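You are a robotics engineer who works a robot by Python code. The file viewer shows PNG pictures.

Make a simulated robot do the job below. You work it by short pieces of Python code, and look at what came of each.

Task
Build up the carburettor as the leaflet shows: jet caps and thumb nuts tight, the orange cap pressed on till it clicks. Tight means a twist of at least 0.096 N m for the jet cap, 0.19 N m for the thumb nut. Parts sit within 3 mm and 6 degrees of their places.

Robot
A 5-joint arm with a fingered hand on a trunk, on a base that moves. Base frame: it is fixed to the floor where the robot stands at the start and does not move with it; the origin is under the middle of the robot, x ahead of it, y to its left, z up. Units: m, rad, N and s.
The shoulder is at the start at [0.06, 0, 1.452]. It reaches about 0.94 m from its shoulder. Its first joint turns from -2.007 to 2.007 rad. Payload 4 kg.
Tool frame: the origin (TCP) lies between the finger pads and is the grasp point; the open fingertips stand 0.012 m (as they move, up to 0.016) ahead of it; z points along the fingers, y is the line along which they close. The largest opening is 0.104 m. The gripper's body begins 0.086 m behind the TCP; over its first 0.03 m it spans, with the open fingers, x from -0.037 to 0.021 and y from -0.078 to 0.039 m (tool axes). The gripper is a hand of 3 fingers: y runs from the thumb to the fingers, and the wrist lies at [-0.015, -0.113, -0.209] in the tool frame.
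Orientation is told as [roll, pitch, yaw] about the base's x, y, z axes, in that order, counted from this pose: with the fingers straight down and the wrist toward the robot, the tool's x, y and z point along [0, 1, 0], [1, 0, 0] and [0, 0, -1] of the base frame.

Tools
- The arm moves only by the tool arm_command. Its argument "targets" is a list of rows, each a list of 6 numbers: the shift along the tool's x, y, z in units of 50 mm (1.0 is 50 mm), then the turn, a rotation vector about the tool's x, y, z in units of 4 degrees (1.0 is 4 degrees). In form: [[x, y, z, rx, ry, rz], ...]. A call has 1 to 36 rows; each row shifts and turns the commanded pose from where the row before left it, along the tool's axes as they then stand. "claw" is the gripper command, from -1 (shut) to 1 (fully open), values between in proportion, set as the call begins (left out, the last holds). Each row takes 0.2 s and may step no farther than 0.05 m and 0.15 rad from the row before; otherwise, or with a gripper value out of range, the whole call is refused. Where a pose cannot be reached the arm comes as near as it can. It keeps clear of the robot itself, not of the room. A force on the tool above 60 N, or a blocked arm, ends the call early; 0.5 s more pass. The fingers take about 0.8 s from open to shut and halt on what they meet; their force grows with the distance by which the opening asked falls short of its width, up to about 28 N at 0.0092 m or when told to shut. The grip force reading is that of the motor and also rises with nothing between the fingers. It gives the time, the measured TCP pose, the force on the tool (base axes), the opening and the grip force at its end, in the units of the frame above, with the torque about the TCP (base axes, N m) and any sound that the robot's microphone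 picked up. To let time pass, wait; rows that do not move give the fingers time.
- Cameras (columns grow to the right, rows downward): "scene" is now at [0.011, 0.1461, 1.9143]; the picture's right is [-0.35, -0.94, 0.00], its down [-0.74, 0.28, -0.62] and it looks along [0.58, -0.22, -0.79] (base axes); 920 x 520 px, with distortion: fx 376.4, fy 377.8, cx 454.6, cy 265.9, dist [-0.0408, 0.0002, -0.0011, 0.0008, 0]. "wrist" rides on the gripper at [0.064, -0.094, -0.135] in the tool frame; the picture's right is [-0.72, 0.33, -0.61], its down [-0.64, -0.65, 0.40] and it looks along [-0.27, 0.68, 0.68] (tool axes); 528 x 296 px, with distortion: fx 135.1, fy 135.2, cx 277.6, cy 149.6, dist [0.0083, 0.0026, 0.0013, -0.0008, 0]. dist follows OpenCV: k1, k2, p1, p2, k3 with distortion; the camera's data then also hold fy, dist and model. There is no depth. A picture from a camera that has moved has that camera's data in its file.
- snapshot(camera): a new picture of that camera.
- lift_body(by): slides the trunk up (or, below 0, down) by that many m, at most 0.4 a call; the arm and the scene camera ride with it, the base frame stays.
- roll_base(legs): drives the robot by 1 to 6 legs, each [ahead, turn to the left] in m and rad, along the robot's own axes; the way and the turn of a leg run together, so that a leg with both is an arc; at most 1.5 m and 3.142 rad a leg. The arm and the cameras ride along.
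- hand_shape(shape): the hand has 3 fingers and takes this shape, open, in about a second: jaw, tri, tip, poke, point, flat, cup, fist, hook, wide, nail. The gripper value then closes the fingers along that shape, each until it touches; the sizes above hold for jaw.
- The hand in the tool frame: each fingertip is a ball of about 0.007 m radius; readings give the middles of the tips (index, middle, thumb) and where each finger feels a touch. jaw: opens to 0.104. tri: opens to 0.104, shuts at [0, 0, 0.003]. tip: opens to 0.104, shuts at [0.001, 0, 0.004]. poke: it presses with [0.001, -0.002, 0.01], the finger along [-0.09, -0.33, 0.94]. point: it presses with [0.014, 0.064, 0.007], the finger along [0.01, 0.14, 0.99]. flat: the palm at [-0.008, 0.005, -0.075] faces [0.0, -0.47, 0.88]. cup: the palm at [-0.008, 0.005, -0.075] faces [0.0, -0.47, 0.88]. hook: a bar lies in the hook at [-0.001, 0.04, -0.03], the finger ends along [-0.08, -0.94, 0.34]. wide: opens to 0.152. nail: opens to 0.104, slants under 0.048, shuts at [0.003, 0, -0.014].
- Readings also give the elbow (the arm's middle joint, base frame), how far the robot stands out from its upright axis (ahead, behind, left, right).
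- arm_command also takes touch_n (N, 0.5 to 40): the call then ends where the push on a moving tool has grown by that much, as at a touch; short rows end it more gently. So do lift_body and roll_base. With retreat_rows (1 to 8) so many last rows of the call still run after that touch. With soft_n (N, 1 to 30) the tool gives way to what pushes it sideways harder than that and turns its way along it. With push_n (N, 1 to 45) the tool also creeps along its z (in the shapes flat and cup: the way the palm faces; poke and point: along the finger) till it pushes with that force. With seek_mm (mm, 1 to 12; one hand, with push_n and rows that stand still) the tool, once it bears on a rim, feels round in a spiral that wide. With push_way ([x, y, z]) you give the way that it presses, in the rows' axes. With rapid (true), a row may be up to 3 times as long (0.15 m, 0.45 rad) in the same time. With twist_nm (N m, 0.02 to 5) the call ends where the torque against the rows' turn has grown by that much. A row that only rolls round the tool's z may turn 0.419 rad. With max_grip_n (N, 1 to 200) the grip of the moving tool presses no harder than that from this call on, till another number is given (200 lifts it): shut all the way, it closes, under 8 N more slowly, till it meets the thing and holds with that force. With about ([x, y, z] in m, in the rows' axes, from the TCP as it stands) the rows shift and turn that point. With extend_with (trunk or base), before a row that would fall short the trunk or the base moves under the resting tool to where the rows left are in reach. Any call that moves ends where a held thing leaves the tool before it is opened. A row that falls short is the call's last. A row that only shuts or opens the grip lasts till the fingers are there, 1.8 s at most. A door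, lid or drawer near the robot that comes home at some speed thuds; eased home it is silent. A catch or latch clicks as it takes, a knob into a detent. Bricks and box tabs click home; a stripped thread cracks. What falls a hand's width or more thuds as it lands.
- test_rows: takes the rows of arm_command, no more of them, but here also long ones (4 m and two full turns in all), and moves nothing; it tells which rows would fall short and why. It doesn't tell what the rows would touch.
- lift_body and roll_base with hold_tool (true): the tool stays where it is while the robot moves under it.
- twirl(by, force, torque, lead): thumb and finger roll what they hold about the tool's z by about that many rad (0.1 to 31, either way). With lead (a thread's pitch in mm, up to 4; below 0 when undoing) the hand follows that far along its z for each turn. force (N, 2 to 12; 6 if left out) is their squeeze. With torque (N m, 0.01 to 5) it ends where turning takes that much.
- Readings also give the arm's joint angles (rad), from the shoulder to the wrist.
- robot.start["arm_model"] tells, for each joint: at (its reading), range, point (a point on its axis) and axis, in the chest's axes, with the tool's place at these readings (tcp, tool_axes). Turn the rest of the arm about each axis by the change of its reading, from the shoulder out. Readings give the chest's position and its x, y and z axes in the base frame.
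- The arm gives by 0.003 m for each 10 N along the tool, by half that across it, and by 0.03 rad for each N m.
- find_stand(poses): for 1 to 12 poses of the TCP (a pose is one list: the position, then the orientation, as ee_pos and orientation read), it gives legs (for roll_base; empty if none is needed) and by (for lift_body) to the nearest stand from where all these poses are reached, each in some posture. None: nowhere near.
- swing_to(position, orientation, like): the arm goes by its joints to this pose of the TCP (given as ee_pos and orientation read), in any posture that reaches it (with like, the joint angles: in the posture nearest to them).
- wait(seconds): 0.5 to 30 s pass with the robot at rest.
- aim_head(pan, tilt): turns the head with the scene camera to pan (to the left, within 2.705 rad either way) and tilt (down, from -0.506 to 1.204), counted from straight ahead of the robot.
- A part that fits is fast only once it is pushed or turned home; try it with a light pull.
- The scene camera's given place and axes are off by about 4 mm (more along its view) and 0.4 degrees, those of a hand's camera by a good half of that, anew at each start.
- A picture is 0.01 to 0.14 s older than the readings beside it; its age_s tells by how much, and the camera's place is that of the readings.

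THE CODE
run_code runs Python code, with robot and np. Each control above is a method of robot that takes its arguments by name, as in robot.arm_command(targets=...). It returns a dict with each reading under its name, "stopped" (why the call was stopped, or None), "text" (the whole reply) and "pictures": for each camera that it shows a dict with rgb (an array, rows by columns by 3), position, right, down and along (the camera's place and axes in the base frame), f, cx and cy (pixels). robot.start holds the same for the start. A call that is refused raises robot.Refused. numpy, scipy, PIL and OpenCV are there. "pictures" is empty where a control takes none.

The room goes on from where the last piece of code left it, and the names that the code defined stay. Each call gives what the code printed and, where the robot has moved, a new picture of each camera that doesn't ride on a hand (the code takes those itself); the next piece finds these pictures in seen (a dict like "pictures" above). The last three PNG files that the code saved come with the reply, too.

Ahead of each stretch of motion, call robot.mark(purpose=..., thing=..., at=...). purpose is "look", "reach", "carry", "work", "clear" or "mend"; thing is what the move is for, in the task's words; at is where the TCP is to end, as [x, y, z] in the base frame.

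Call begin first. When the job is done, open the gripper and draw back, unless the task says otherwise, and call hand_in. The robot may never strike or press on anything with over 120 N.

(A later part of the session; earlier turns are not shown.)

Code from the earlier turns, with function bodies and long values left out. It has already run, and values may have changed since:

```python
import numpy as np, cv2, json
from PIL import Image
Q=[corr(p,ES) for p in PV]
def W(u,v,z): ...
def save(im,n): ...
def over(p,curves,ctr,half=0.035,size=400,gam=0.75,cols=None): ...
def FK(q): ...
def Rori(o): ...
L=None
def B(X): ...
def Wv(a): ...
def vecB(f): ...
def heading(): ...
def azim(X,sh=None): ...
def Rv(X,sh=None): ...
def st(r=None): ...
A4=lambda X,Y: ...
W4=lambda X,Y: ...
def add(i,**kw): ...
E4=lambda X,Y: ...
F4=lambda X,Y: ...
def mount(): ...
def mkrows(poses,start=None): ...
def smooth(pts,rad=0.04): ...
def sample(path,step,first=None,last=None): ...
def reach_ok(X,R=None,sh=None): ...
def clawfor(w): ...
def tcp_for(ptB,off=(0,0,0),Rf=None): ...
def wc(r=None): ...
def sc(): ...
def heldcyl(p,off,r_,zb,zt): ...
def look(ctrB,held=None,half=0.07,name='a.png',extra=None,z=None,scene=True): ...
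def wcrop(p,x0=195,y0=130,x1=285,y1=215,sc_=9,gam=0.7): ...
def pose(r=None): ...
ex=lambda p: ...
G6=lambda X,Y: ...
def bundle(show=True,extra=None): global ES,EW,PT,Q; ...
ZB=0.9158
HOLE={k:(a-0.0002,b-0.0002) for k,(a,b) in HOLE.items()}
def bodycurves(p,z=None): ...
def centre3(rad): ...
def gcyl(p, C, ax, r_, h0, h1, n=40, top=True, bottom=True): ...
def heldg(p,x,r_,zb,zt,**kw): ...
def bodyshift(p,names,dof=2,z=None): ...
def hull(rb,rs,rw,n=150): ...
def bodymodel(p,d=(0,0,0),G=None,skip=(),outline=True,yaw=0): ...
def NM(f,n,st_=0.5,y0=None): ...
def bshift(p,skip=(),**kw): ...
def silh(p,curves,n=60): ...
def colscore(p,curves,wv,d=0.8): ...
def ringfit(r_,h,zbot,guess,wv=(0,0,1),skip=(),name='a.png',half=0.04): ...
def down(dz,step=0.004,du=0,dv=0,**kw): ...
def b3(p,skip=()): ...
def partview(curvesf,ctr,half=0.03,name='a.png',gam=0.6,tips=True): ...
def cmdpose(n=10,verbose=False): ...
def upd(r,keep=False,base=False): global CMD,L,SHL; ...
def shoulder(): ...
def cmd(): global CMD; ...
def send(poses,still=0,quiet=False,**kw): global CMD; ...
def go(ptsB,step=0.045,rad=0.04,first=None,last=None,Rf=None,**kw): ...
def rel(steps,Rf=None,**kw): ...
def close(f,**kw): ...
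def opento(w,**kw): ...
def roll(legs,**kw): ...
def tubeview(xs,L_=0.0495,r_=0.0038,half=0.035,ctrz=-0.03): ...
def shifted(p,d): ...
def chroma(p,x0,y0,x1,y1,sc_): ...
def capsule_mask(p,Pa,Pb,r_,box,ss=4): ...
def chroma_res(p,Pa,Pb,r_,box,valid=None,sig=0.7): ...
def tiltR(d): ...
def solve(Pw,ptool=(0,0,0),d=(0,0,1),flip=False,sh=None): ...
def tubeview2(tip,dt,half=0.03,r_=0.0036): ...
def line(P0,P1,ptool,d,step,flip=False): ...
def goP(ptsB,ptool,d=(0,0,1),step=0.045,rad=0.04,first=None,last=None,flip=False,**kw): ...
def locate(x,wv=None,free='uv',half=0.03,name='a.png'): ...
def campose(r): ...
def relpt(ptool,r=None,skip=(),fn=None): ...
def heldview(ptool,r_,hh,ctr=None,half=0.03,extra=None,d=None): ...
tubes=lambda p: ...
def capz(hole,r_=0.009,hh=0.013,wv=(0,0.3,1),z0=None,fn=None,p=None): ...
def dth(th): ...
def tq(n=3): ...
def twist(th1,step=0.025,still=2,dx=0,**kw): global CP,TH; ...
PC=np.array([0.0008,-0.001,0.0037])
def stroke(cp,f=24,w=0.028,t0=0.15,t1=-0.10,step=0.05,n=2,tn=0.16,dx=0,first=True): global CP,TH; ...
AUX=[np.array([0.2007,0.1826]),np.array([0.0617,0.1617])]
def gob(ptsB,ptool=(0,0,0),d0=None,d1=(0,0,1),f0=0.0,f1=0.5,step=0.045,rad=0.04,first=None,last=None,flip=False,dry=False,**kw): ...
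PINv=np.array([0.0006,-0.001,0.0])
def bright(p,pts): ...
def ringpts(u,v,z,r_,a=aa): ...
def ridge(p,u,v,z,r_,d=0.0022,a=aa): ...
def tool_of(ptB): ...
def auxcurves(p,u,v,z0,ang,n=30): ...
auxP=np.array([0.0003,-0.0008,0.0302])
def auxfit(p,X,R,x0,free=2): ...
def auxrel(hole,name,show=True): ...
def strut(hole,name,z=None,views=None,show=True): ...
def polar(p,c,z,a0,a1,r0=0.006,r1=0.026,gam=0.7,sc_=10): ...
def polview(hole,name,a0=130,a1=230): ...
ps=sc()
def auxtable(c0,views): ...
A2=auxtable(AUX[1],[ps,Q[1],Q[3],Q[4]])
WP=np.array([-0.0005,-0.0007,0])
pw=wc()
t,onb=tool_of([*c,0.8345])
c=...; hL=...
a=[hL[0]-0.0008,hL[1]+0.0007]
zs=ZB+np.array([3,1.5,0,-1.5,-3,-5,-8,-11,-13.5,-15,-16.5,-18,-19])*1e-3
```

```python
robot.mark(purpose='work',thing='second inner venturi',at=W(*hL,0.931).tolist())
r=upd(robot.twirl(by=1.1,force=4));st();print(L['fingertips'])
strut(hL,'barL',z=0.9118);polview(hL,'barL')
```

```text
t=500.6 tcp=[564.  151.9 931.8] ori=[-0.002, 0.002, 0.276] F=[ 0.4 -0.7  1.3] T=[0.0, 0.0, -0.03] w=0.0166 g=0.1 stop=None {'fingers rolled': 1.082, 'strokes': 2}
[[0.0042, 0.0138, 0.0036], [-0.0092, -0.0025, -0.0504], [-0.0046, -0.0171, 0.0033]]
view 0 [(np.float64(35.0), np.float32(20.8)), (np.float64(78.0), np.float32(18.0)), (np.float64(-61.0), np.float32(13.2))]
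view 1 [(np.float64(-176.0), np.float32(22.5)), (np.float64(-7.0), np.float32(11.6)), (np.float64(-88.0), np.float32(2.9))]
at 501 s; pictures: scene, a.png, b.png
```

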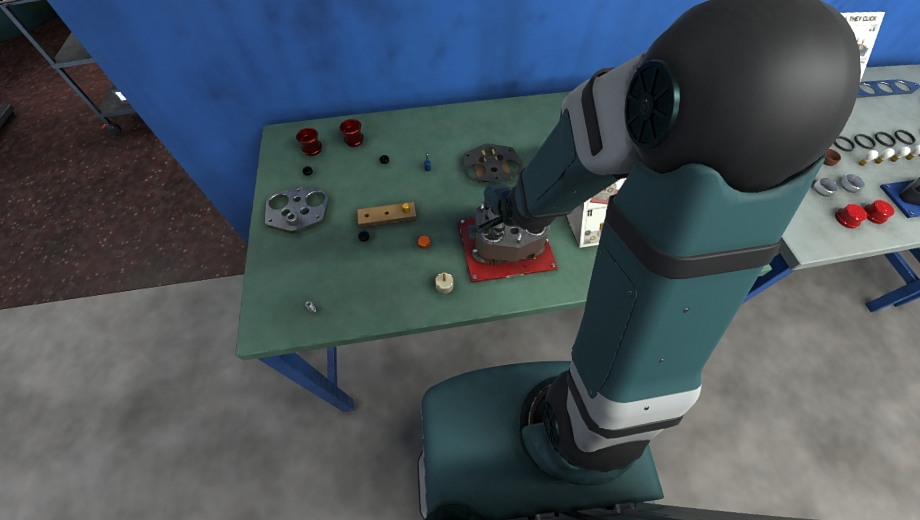

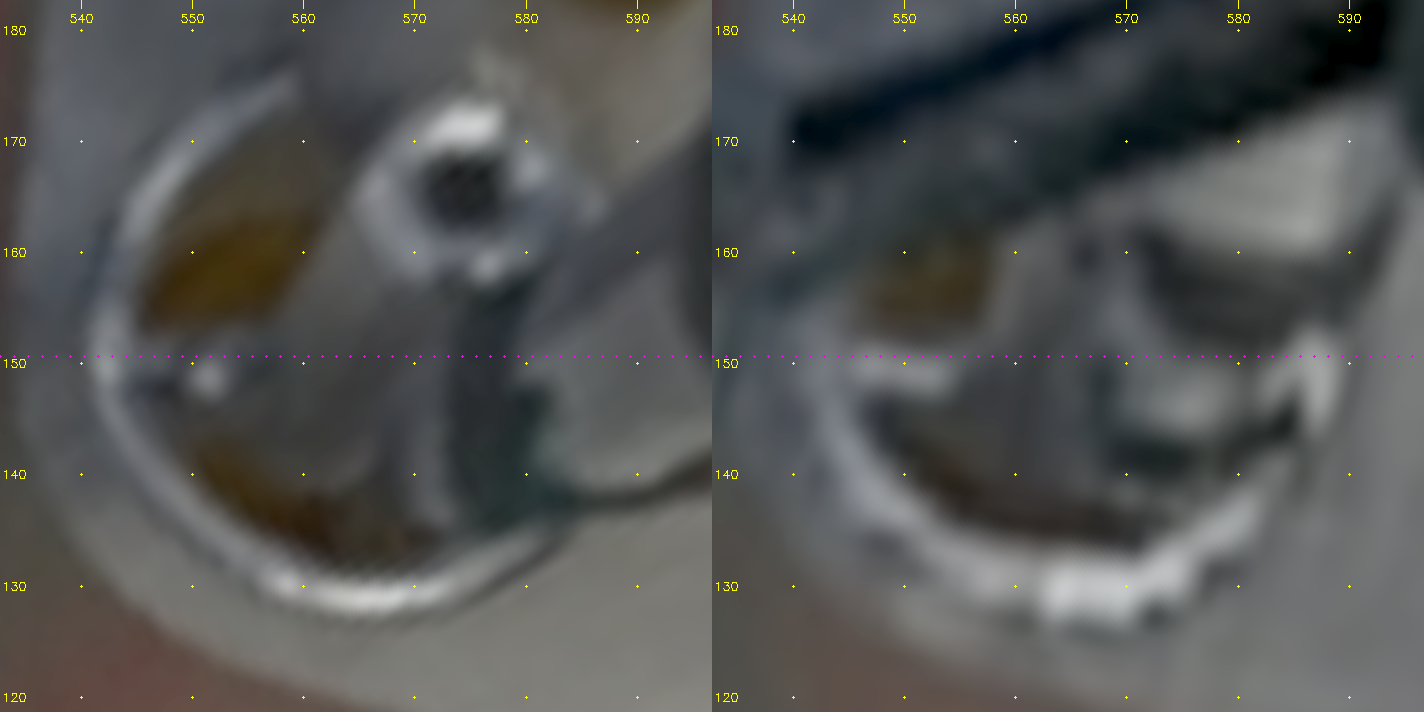

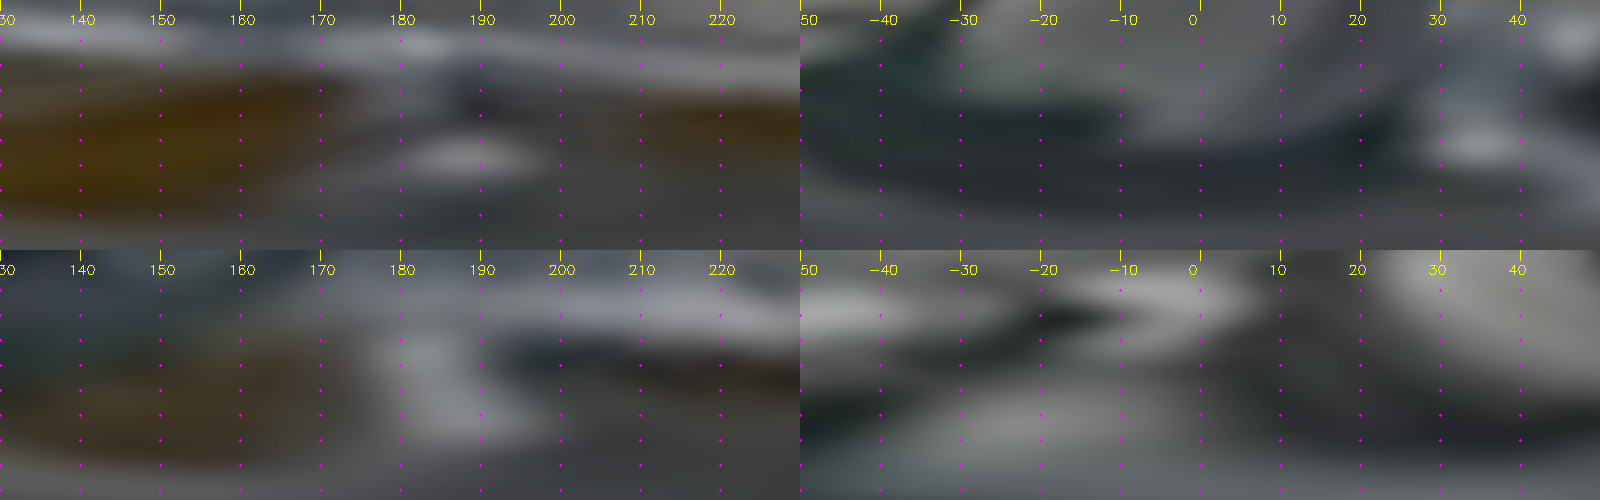

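```python
r=upd(robot.twirl(by=0.13,force=4));st();print(L['fingertips'])
strut(hL,'barL',z=0.9118);polview(hL,'barL')
```

```text
t=505.6 tcp=[564.  151.9 931.8] ori=[-0.002, 0.002, 0.276] F=[ 0.5  0.4 -0.5] T=[0.01, -0.01, -0.03] w=0.0158 g=0.0 stop=None {'fingers rolled': 0.105, 'strokes': 1}
[[0.0075, 0.0143, 0.0041], [-0.0087, -0.0024, -0.0479], [-0.007, -0.0157, 0.0032]]
view 0 [(np.float64(-164.0), np.float32(37.9)), (np.float64(35.0), np.float32(34.0)), (np.float64(78.0), np.float32(22.2))]
view 1 [(np.float64(-4.0), np.float32(13.9)), (np.float64(-166.0), np.float32(10.0)), (np.float64(-48.0), np.float32(5.8))]
at 506 s; pictures: scene, a.png, b.png
```

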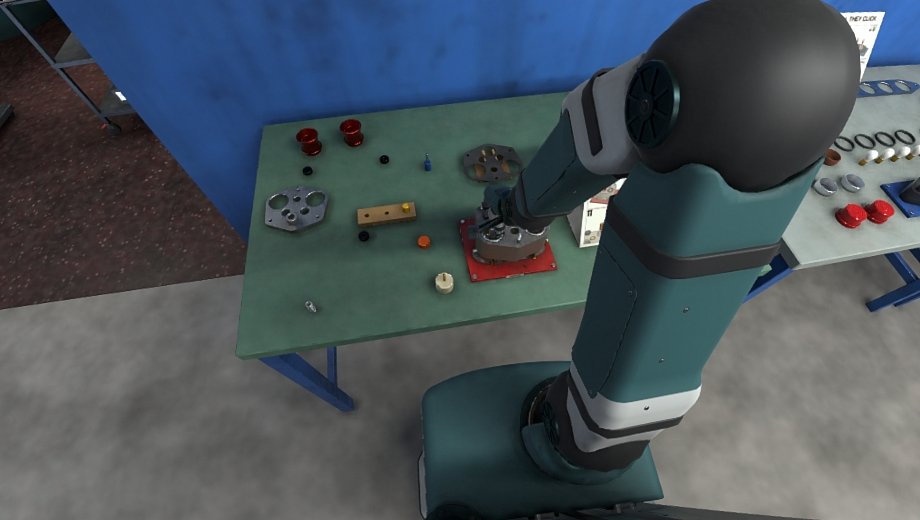

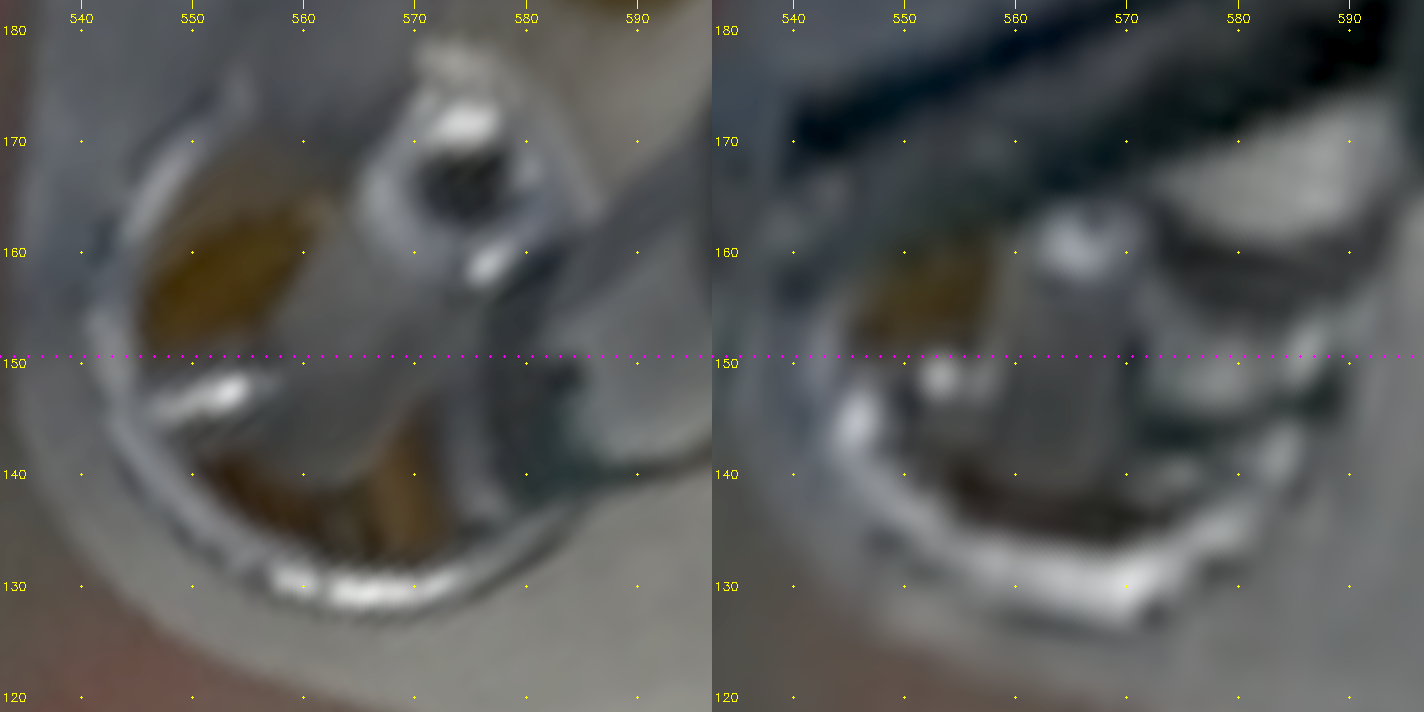

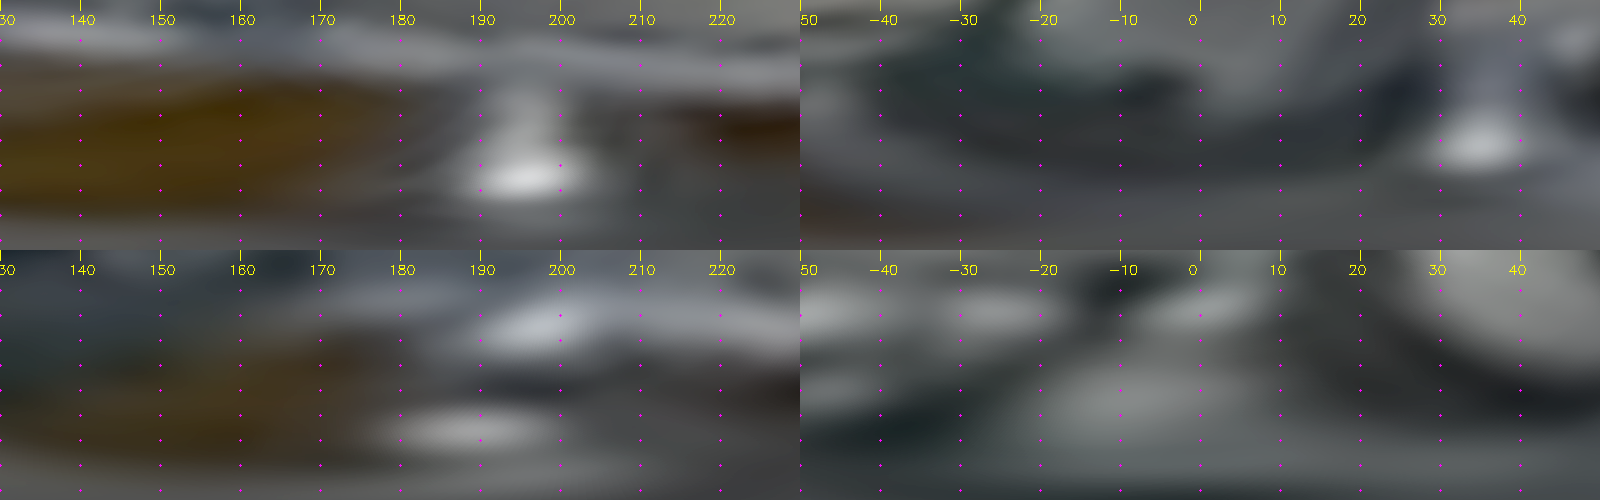

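```python
opento(0.024,quiet=True);close(6)
strut(hL,'barL',z=0.9118);polview(hL,'barL')
```

```text
t=507.2 tcp=[564.1 151.6 931.7] ori=[-0.002, 0.002, 0.276] F=[-0.2 -1.3  0.6] T=[0.01, -0.02, -0.01] w=0.0095 g=6.3 stop=None {'touch': [[0.0008, 0.0062, 0.0037], None, [0.0, -0.0078, 0.0028]]}
   rows 1 pose [564.5 151.9 931.1] cmd [564.2 151.9 931.3] meanF [ 0.  -0.3  0.2] tips [[0.0006, 0.0107, 0.0036], [-0.0084, -0.0027, -0.0497], [0.0, -0.0134, 0.0021]]
view 0 [(np.float64(-162.0), np.float32(18.1)), (np.float64(81.0), np.float32(15.1)), (np.float64(-18.0), np.float32(9.5))]
view 1 [(np.float64(-161.0), np.float32(25.9)), (np.float64(3.0), np.float32(11.0)), (np.float64(-103.0), np.float32(6.0))]
at 507 s; pictures: scene, a.png, b.png
```

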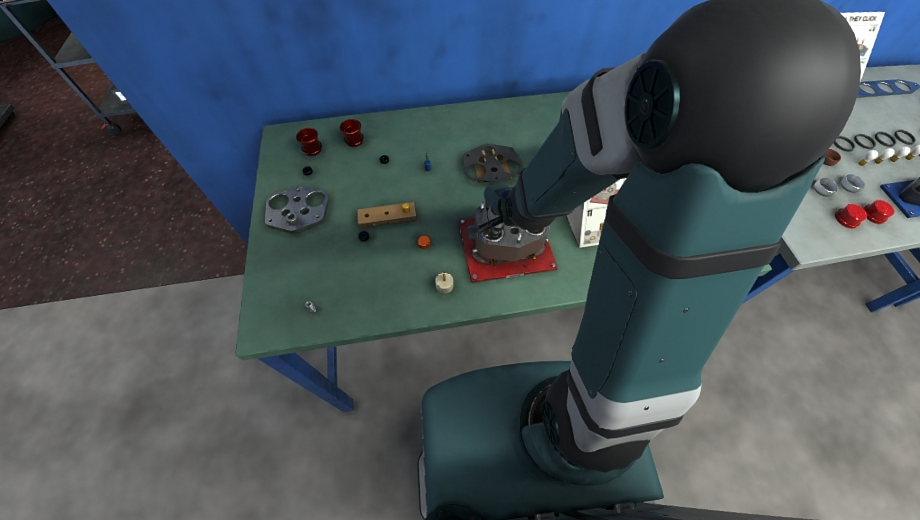

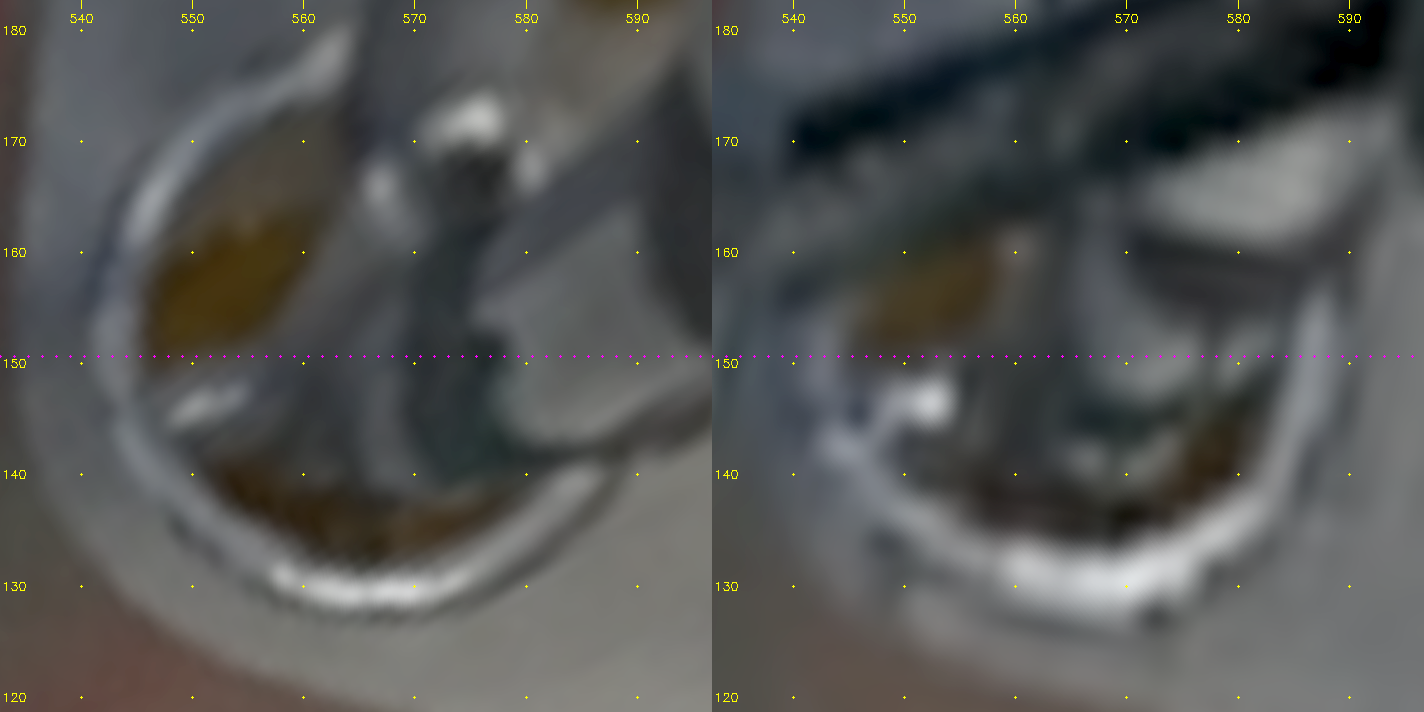

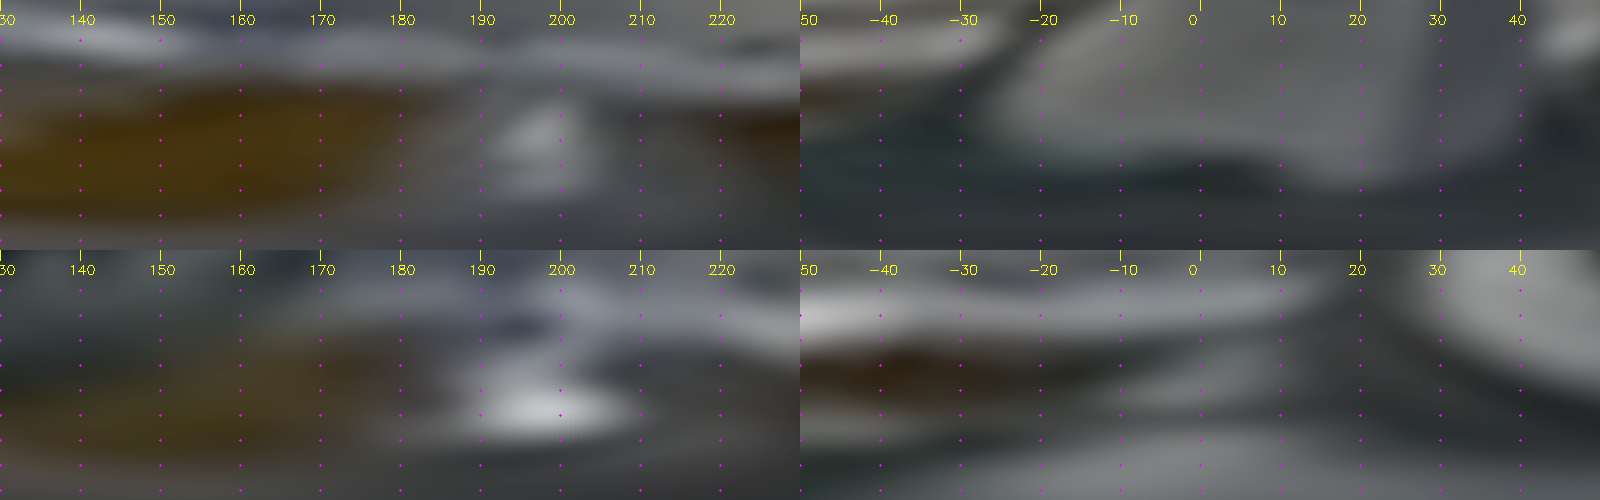

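```python
r=upd(robot.twirl(by=0.30,force=4));st()
res=strut(hL,'barL',z=0.9118);polview(hL,'barL')
```

```text
t=510.3 tcp=[563.9 151.9 931.8] ori=[-0.002, 0.002, 0.276] F=[ 0.1  0.1 -0.9] T=[0.0, 0.03, 0.0] w=0.0167 g=0.0 stop=None {'fingers rolled': 0.262, 'strokes': 1}
view 0 [(np.float64(-172.0), np.float32(21.2)), (np.float64(79.0), np.float32(19.0)), (np.float64(-61.0), np.float32(13.3))]
view 1 [(np.float64(-175.0), np.float32(15.9)), (np.float64(-5.0), np.float32(15.9)), (np.float64(-62.0), np.float32(4.8))]
at 510 s; pictures: scene, a.png, b.png
```

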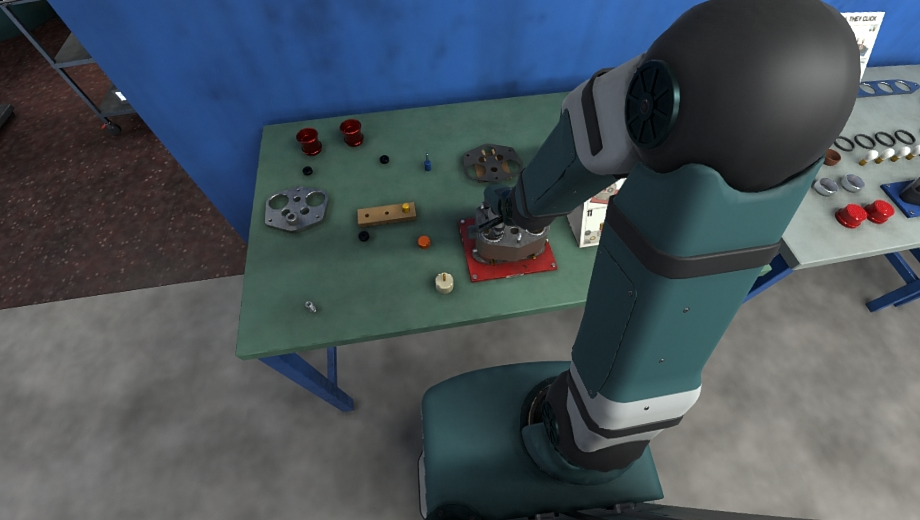

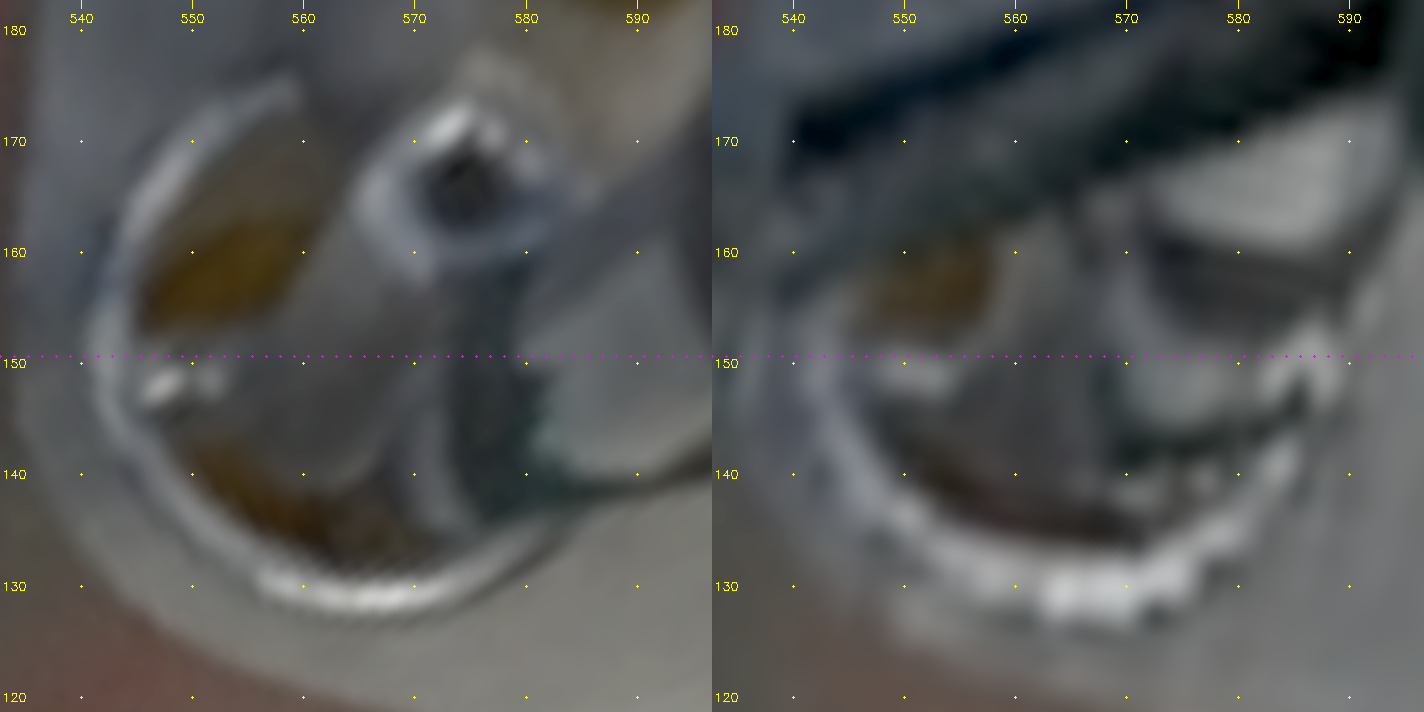

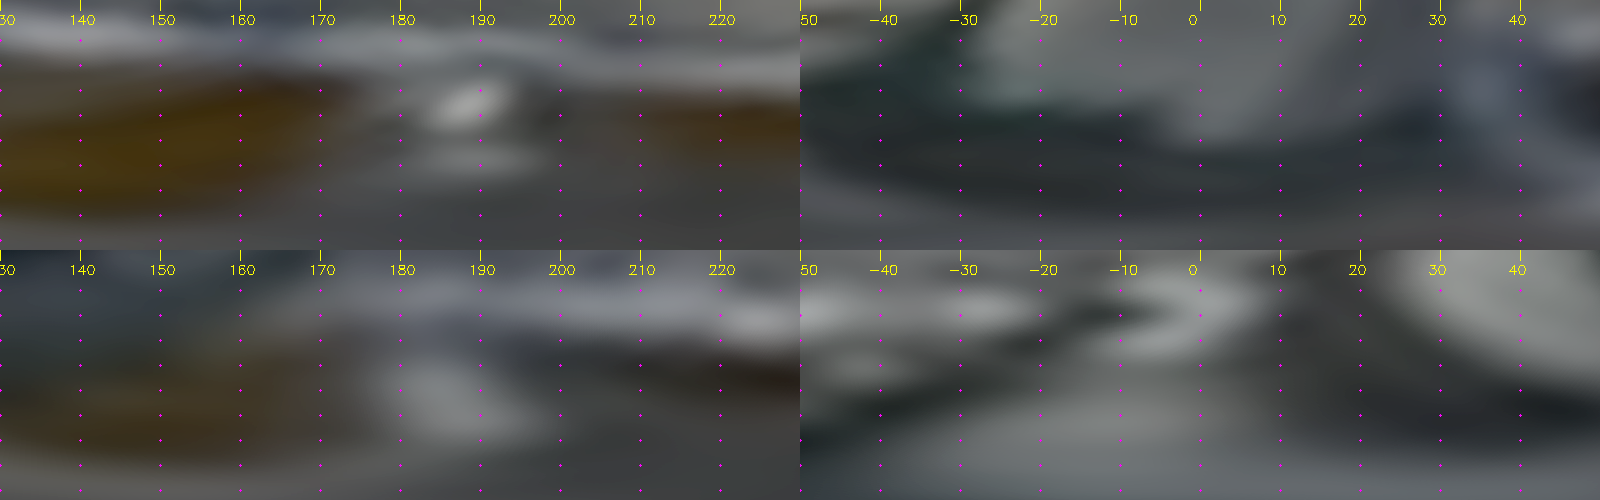

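```python
opento(0.024,quiet=True);close(6,quiet=True)
print(strut(hL,'barL',z=0.9118))
Xc_,Rc_=cmd();CP=Xc_+Rc_@PC;TH=0
twist(-0.115,step=0.04,still=1)
res=strut(hL,'barL',z=0.9118);polview(hL,'barL')
```

```text
view 0 [(np.float64(-163.0), np.float32(36.8)), (np.float64(81.0), np.float32(16.8)), (np.float64(17.0), np.float32(9.0))]
view 1 [(np.float64(-164.0), np.float32(41.8)), (np.float64(85.0), np.float32(14.3)), (np.float64(-2.0), np.float32(10.9))]
[np.float64(-163.0), np.float64(-164.0)]
t=517.7 tcp=[564.5 151.8 932. ] ori=[0.116, 0.002, 0.1] F=[ 1.  -0.6  0.6] T=[-0.02, -0.03, -0.03] w=0.0062 g=5.9 stop=None {'touch': [[0.0012, 0.0057, 0.0039], None, [-0.0015, -0.0082, 0.0031]]}
   rows 4 pose [565.1 152.1 932.2] cmd [564.8 151.8 931.2] meanF  tips [[0.0009, 0.0114, 0.0037], [-0.0083, -0.0016, -0.0588], [0.0002, -0.0133, 0.0029]]
view 0 [(np.float64(-172.0), np.float32(18.5)), (np.float64(80.0), np.float32(10.4)), (np.float64(-30.0), np.float32(9.6))]
view 1 [(np.float64(80.0), np.float32(12.5)), (np.float64(-4.0), np.float32(11.8)), (np.float64(177.0), np.float32(7.9))]
at 518 s; pictures: scene, a.png, b.png
```

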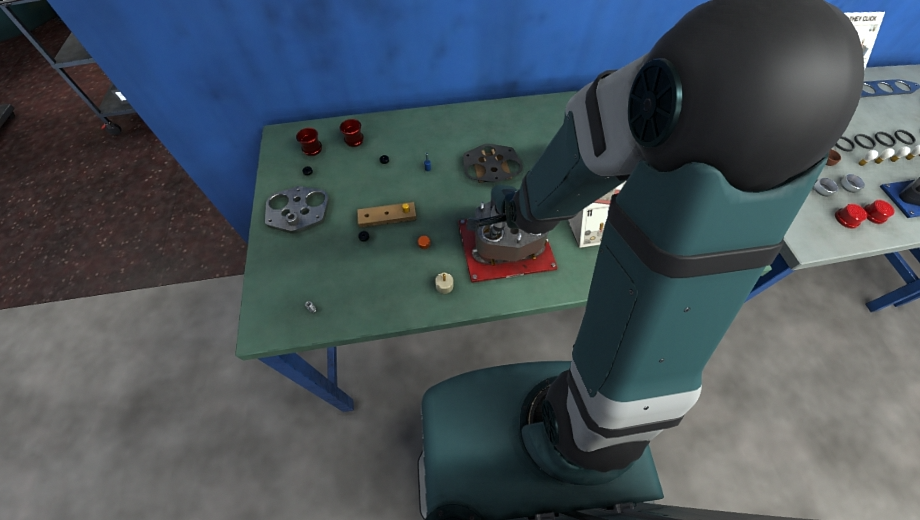

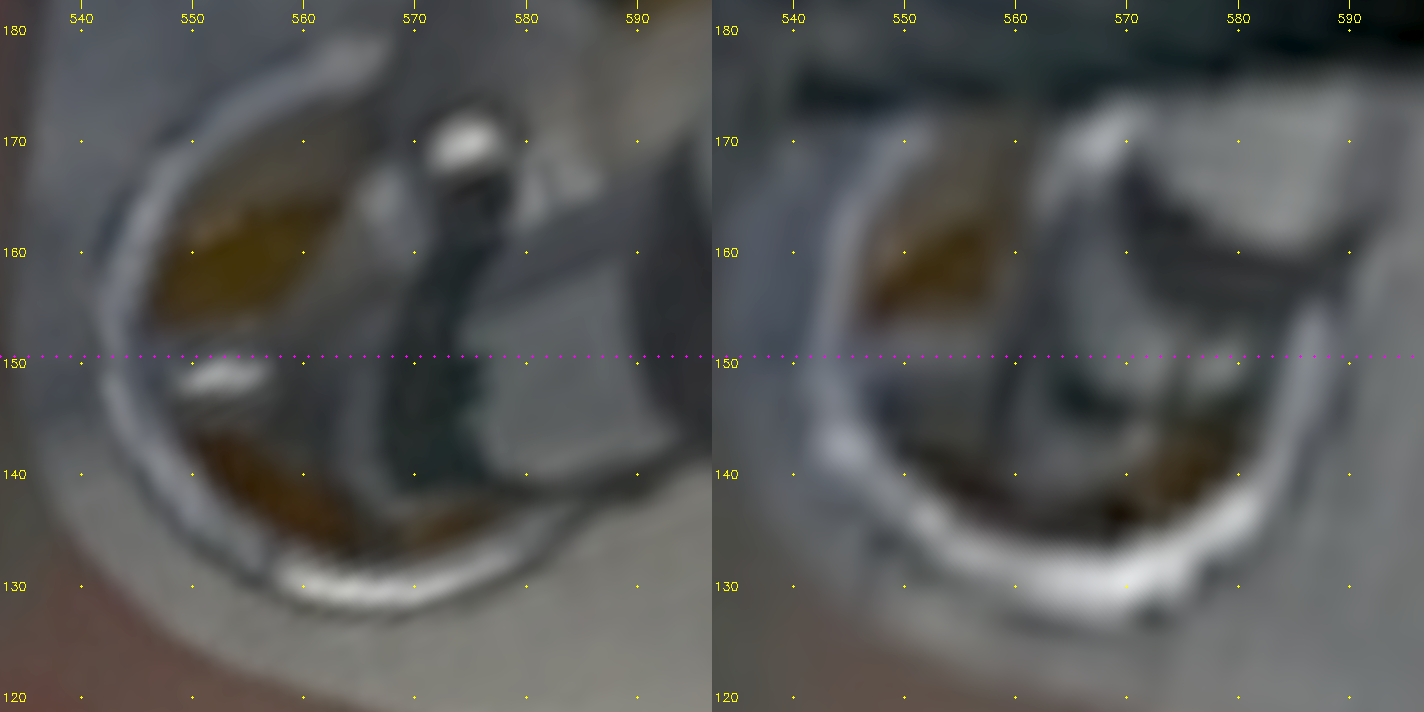

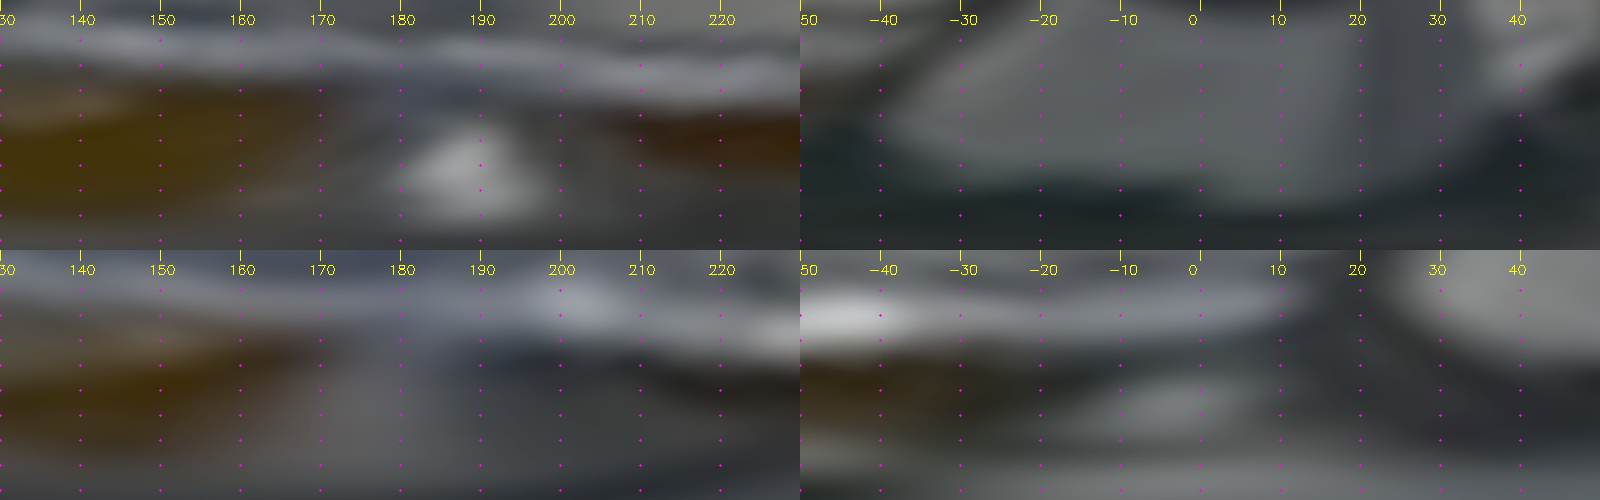

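```python
twist(-0.225,step=0.04,still=1)
res=strut(hL,'barL',z=0.9118)
robot.mark(purpose='clear',thing='second inner venturi',at=W(*hL,0.972).tolist())
opento(0.03,quiet=True)
res=strut(hL,'barL',z=0.9118);polview(hL,'barL')
```

```text
t=518.9 tcp=[565.2 151.  931.8] ori=[0.226, 0.003, -0.047] F=[ 1.  -0.6  0.9] T=[-0.01, -0.03, 0.03] w=0.0062 g=6.0 stop=None {'touch': [[0.0011, 0.0057, 0.0042], None, [-0.0014, -0.008, 0.0033]]}
   rows 4 pose [565.2 151.6 932. ] cmd [565.3 151.4 931.1] meanF  tips [[0.0009, 0.0114, 0.0037], [-0.0083, -0.0016, -0.0588], [0.0002, -0.0119, 0.003]]
view 0 [(np.float64(-45.0), np.float32(13.3)), (np.float64(178.0), np.float32(12.7)), (np.float64(81.0), np.float32(12.0))]
view 1 [(np.float64(168.0), np.float32(11.4)), (np.float64(-104.0), np.float32(8.4)), (np.float64(-5.0), np.float32(8.1))]
view 0 [(np.float64(-1.0), np.float32(29.1)), (np.float64(-180.0), np.float32(22.7)), (np.float64(23.0), np.float32(18.1))]
view 1 [(np.float64(173.0), np.float32(24.4)), (np.float64(94.0), np.float32(9.3)), (np.float64(-88.0), np.float32(8.3))]
at 520 s; pictures: scene, a.png, b.png
```

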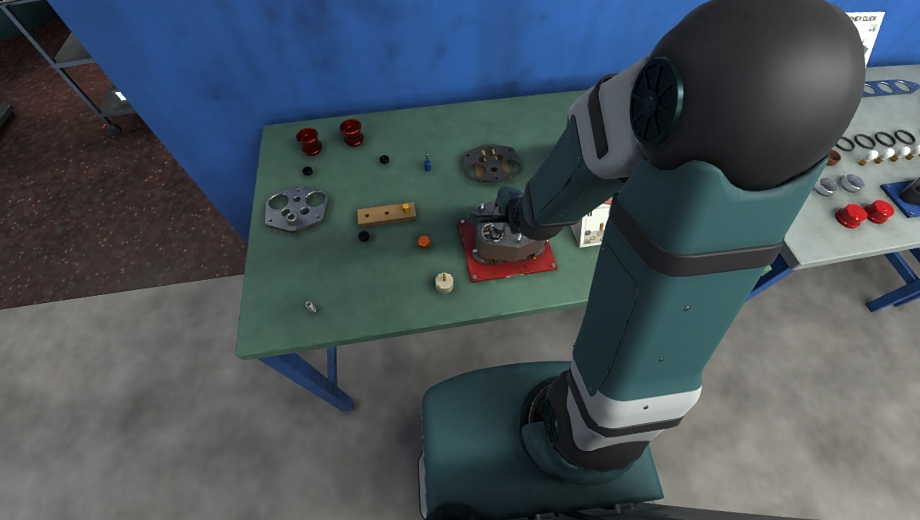

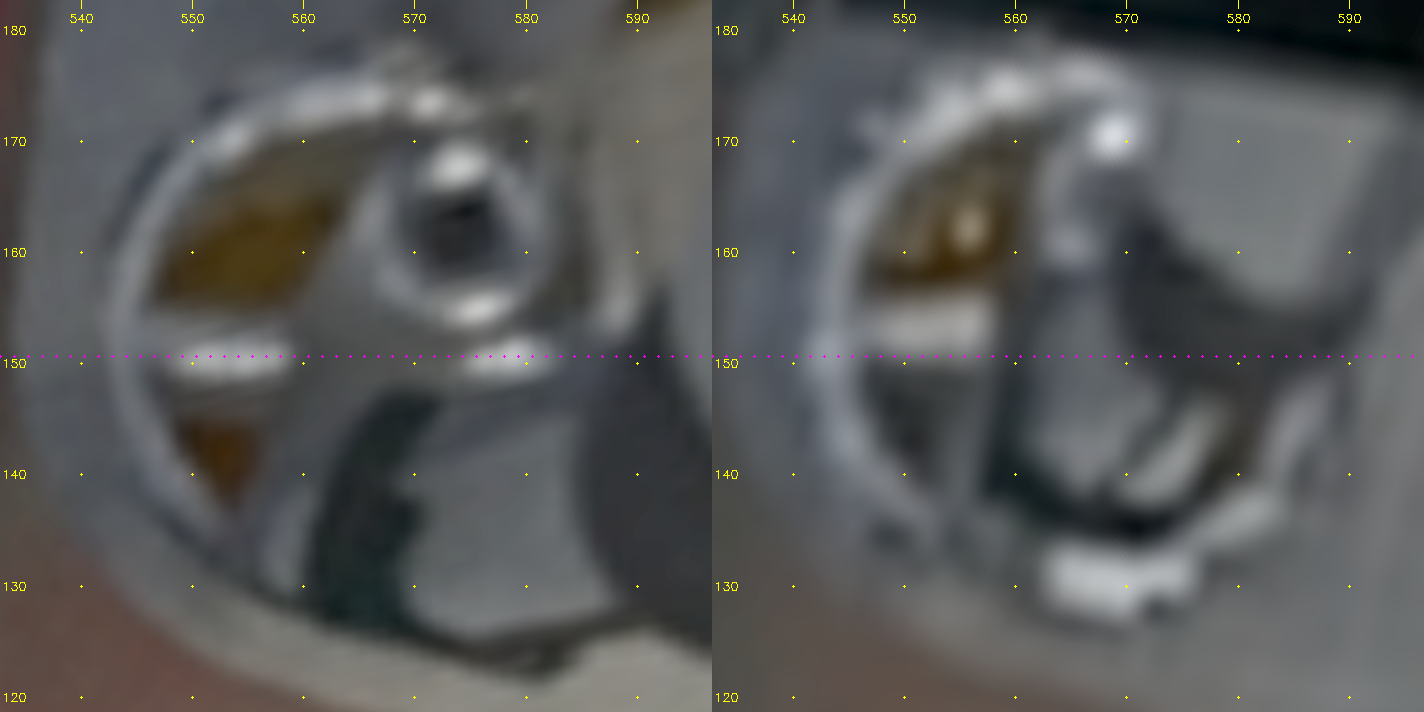

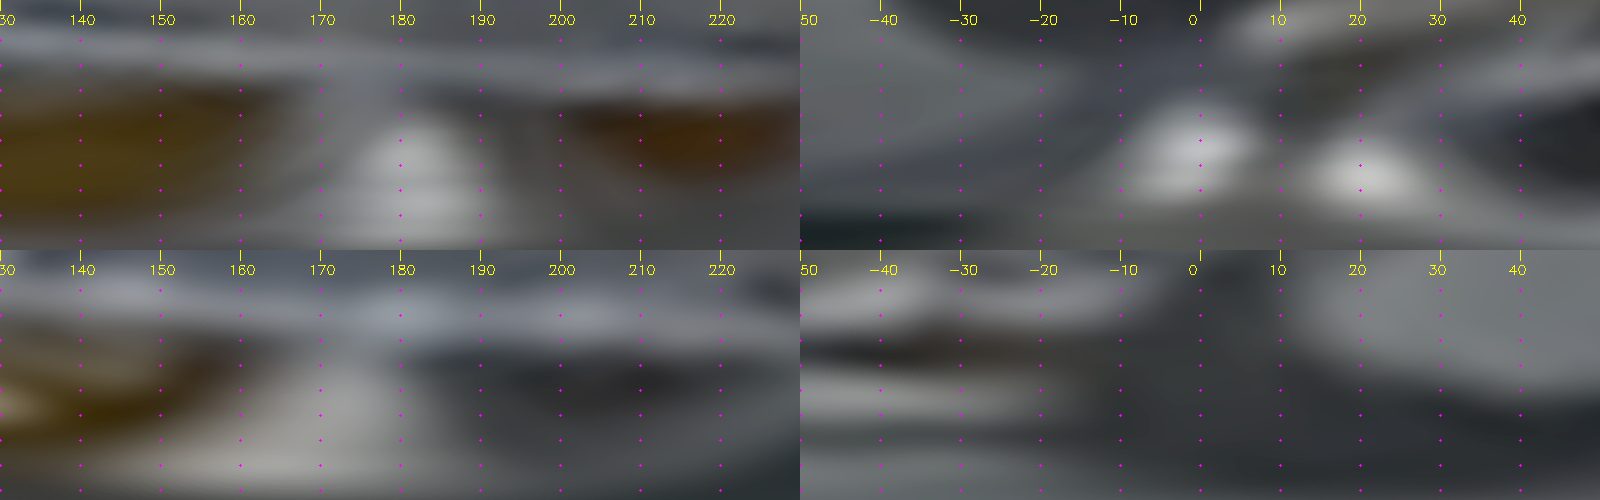

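```python
print([ (i,q['rgb'].shape) for i,q in enumerate(Q)])
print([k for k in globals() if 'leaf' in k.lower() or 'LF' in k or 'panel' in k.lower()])
import os;print([f for f in os.listdir('.') if f.endswith('.png')])
save(np.array(Image.fromarray(Q[2]['rgb']).resize((1840,1040),Image.LANCZOS)),'a.png')
ims=[]
for n,c,hf in (('plunger',(0.4604,0.4427,0.848),0.035),('flt',(0.4505,0.0889,0.848),0.04),('spring',(0.1609,0.0798,0.836),0.025)):
    ims.append(np.hstack([over(q,[],Wv(c),hf,400,gam=0.7) for q in (sc(),Q[1],Q[2],Q[3])]))
save(np.vstack(ims),'b.png')
```

```text
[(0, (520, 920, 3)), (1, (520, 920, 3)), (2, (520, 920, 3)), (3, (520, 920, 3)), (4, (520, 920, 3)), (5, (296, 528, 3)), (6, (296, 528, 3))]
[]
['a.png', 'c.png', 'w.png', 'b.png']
at 520 s; pictures: a.png, b.png
```

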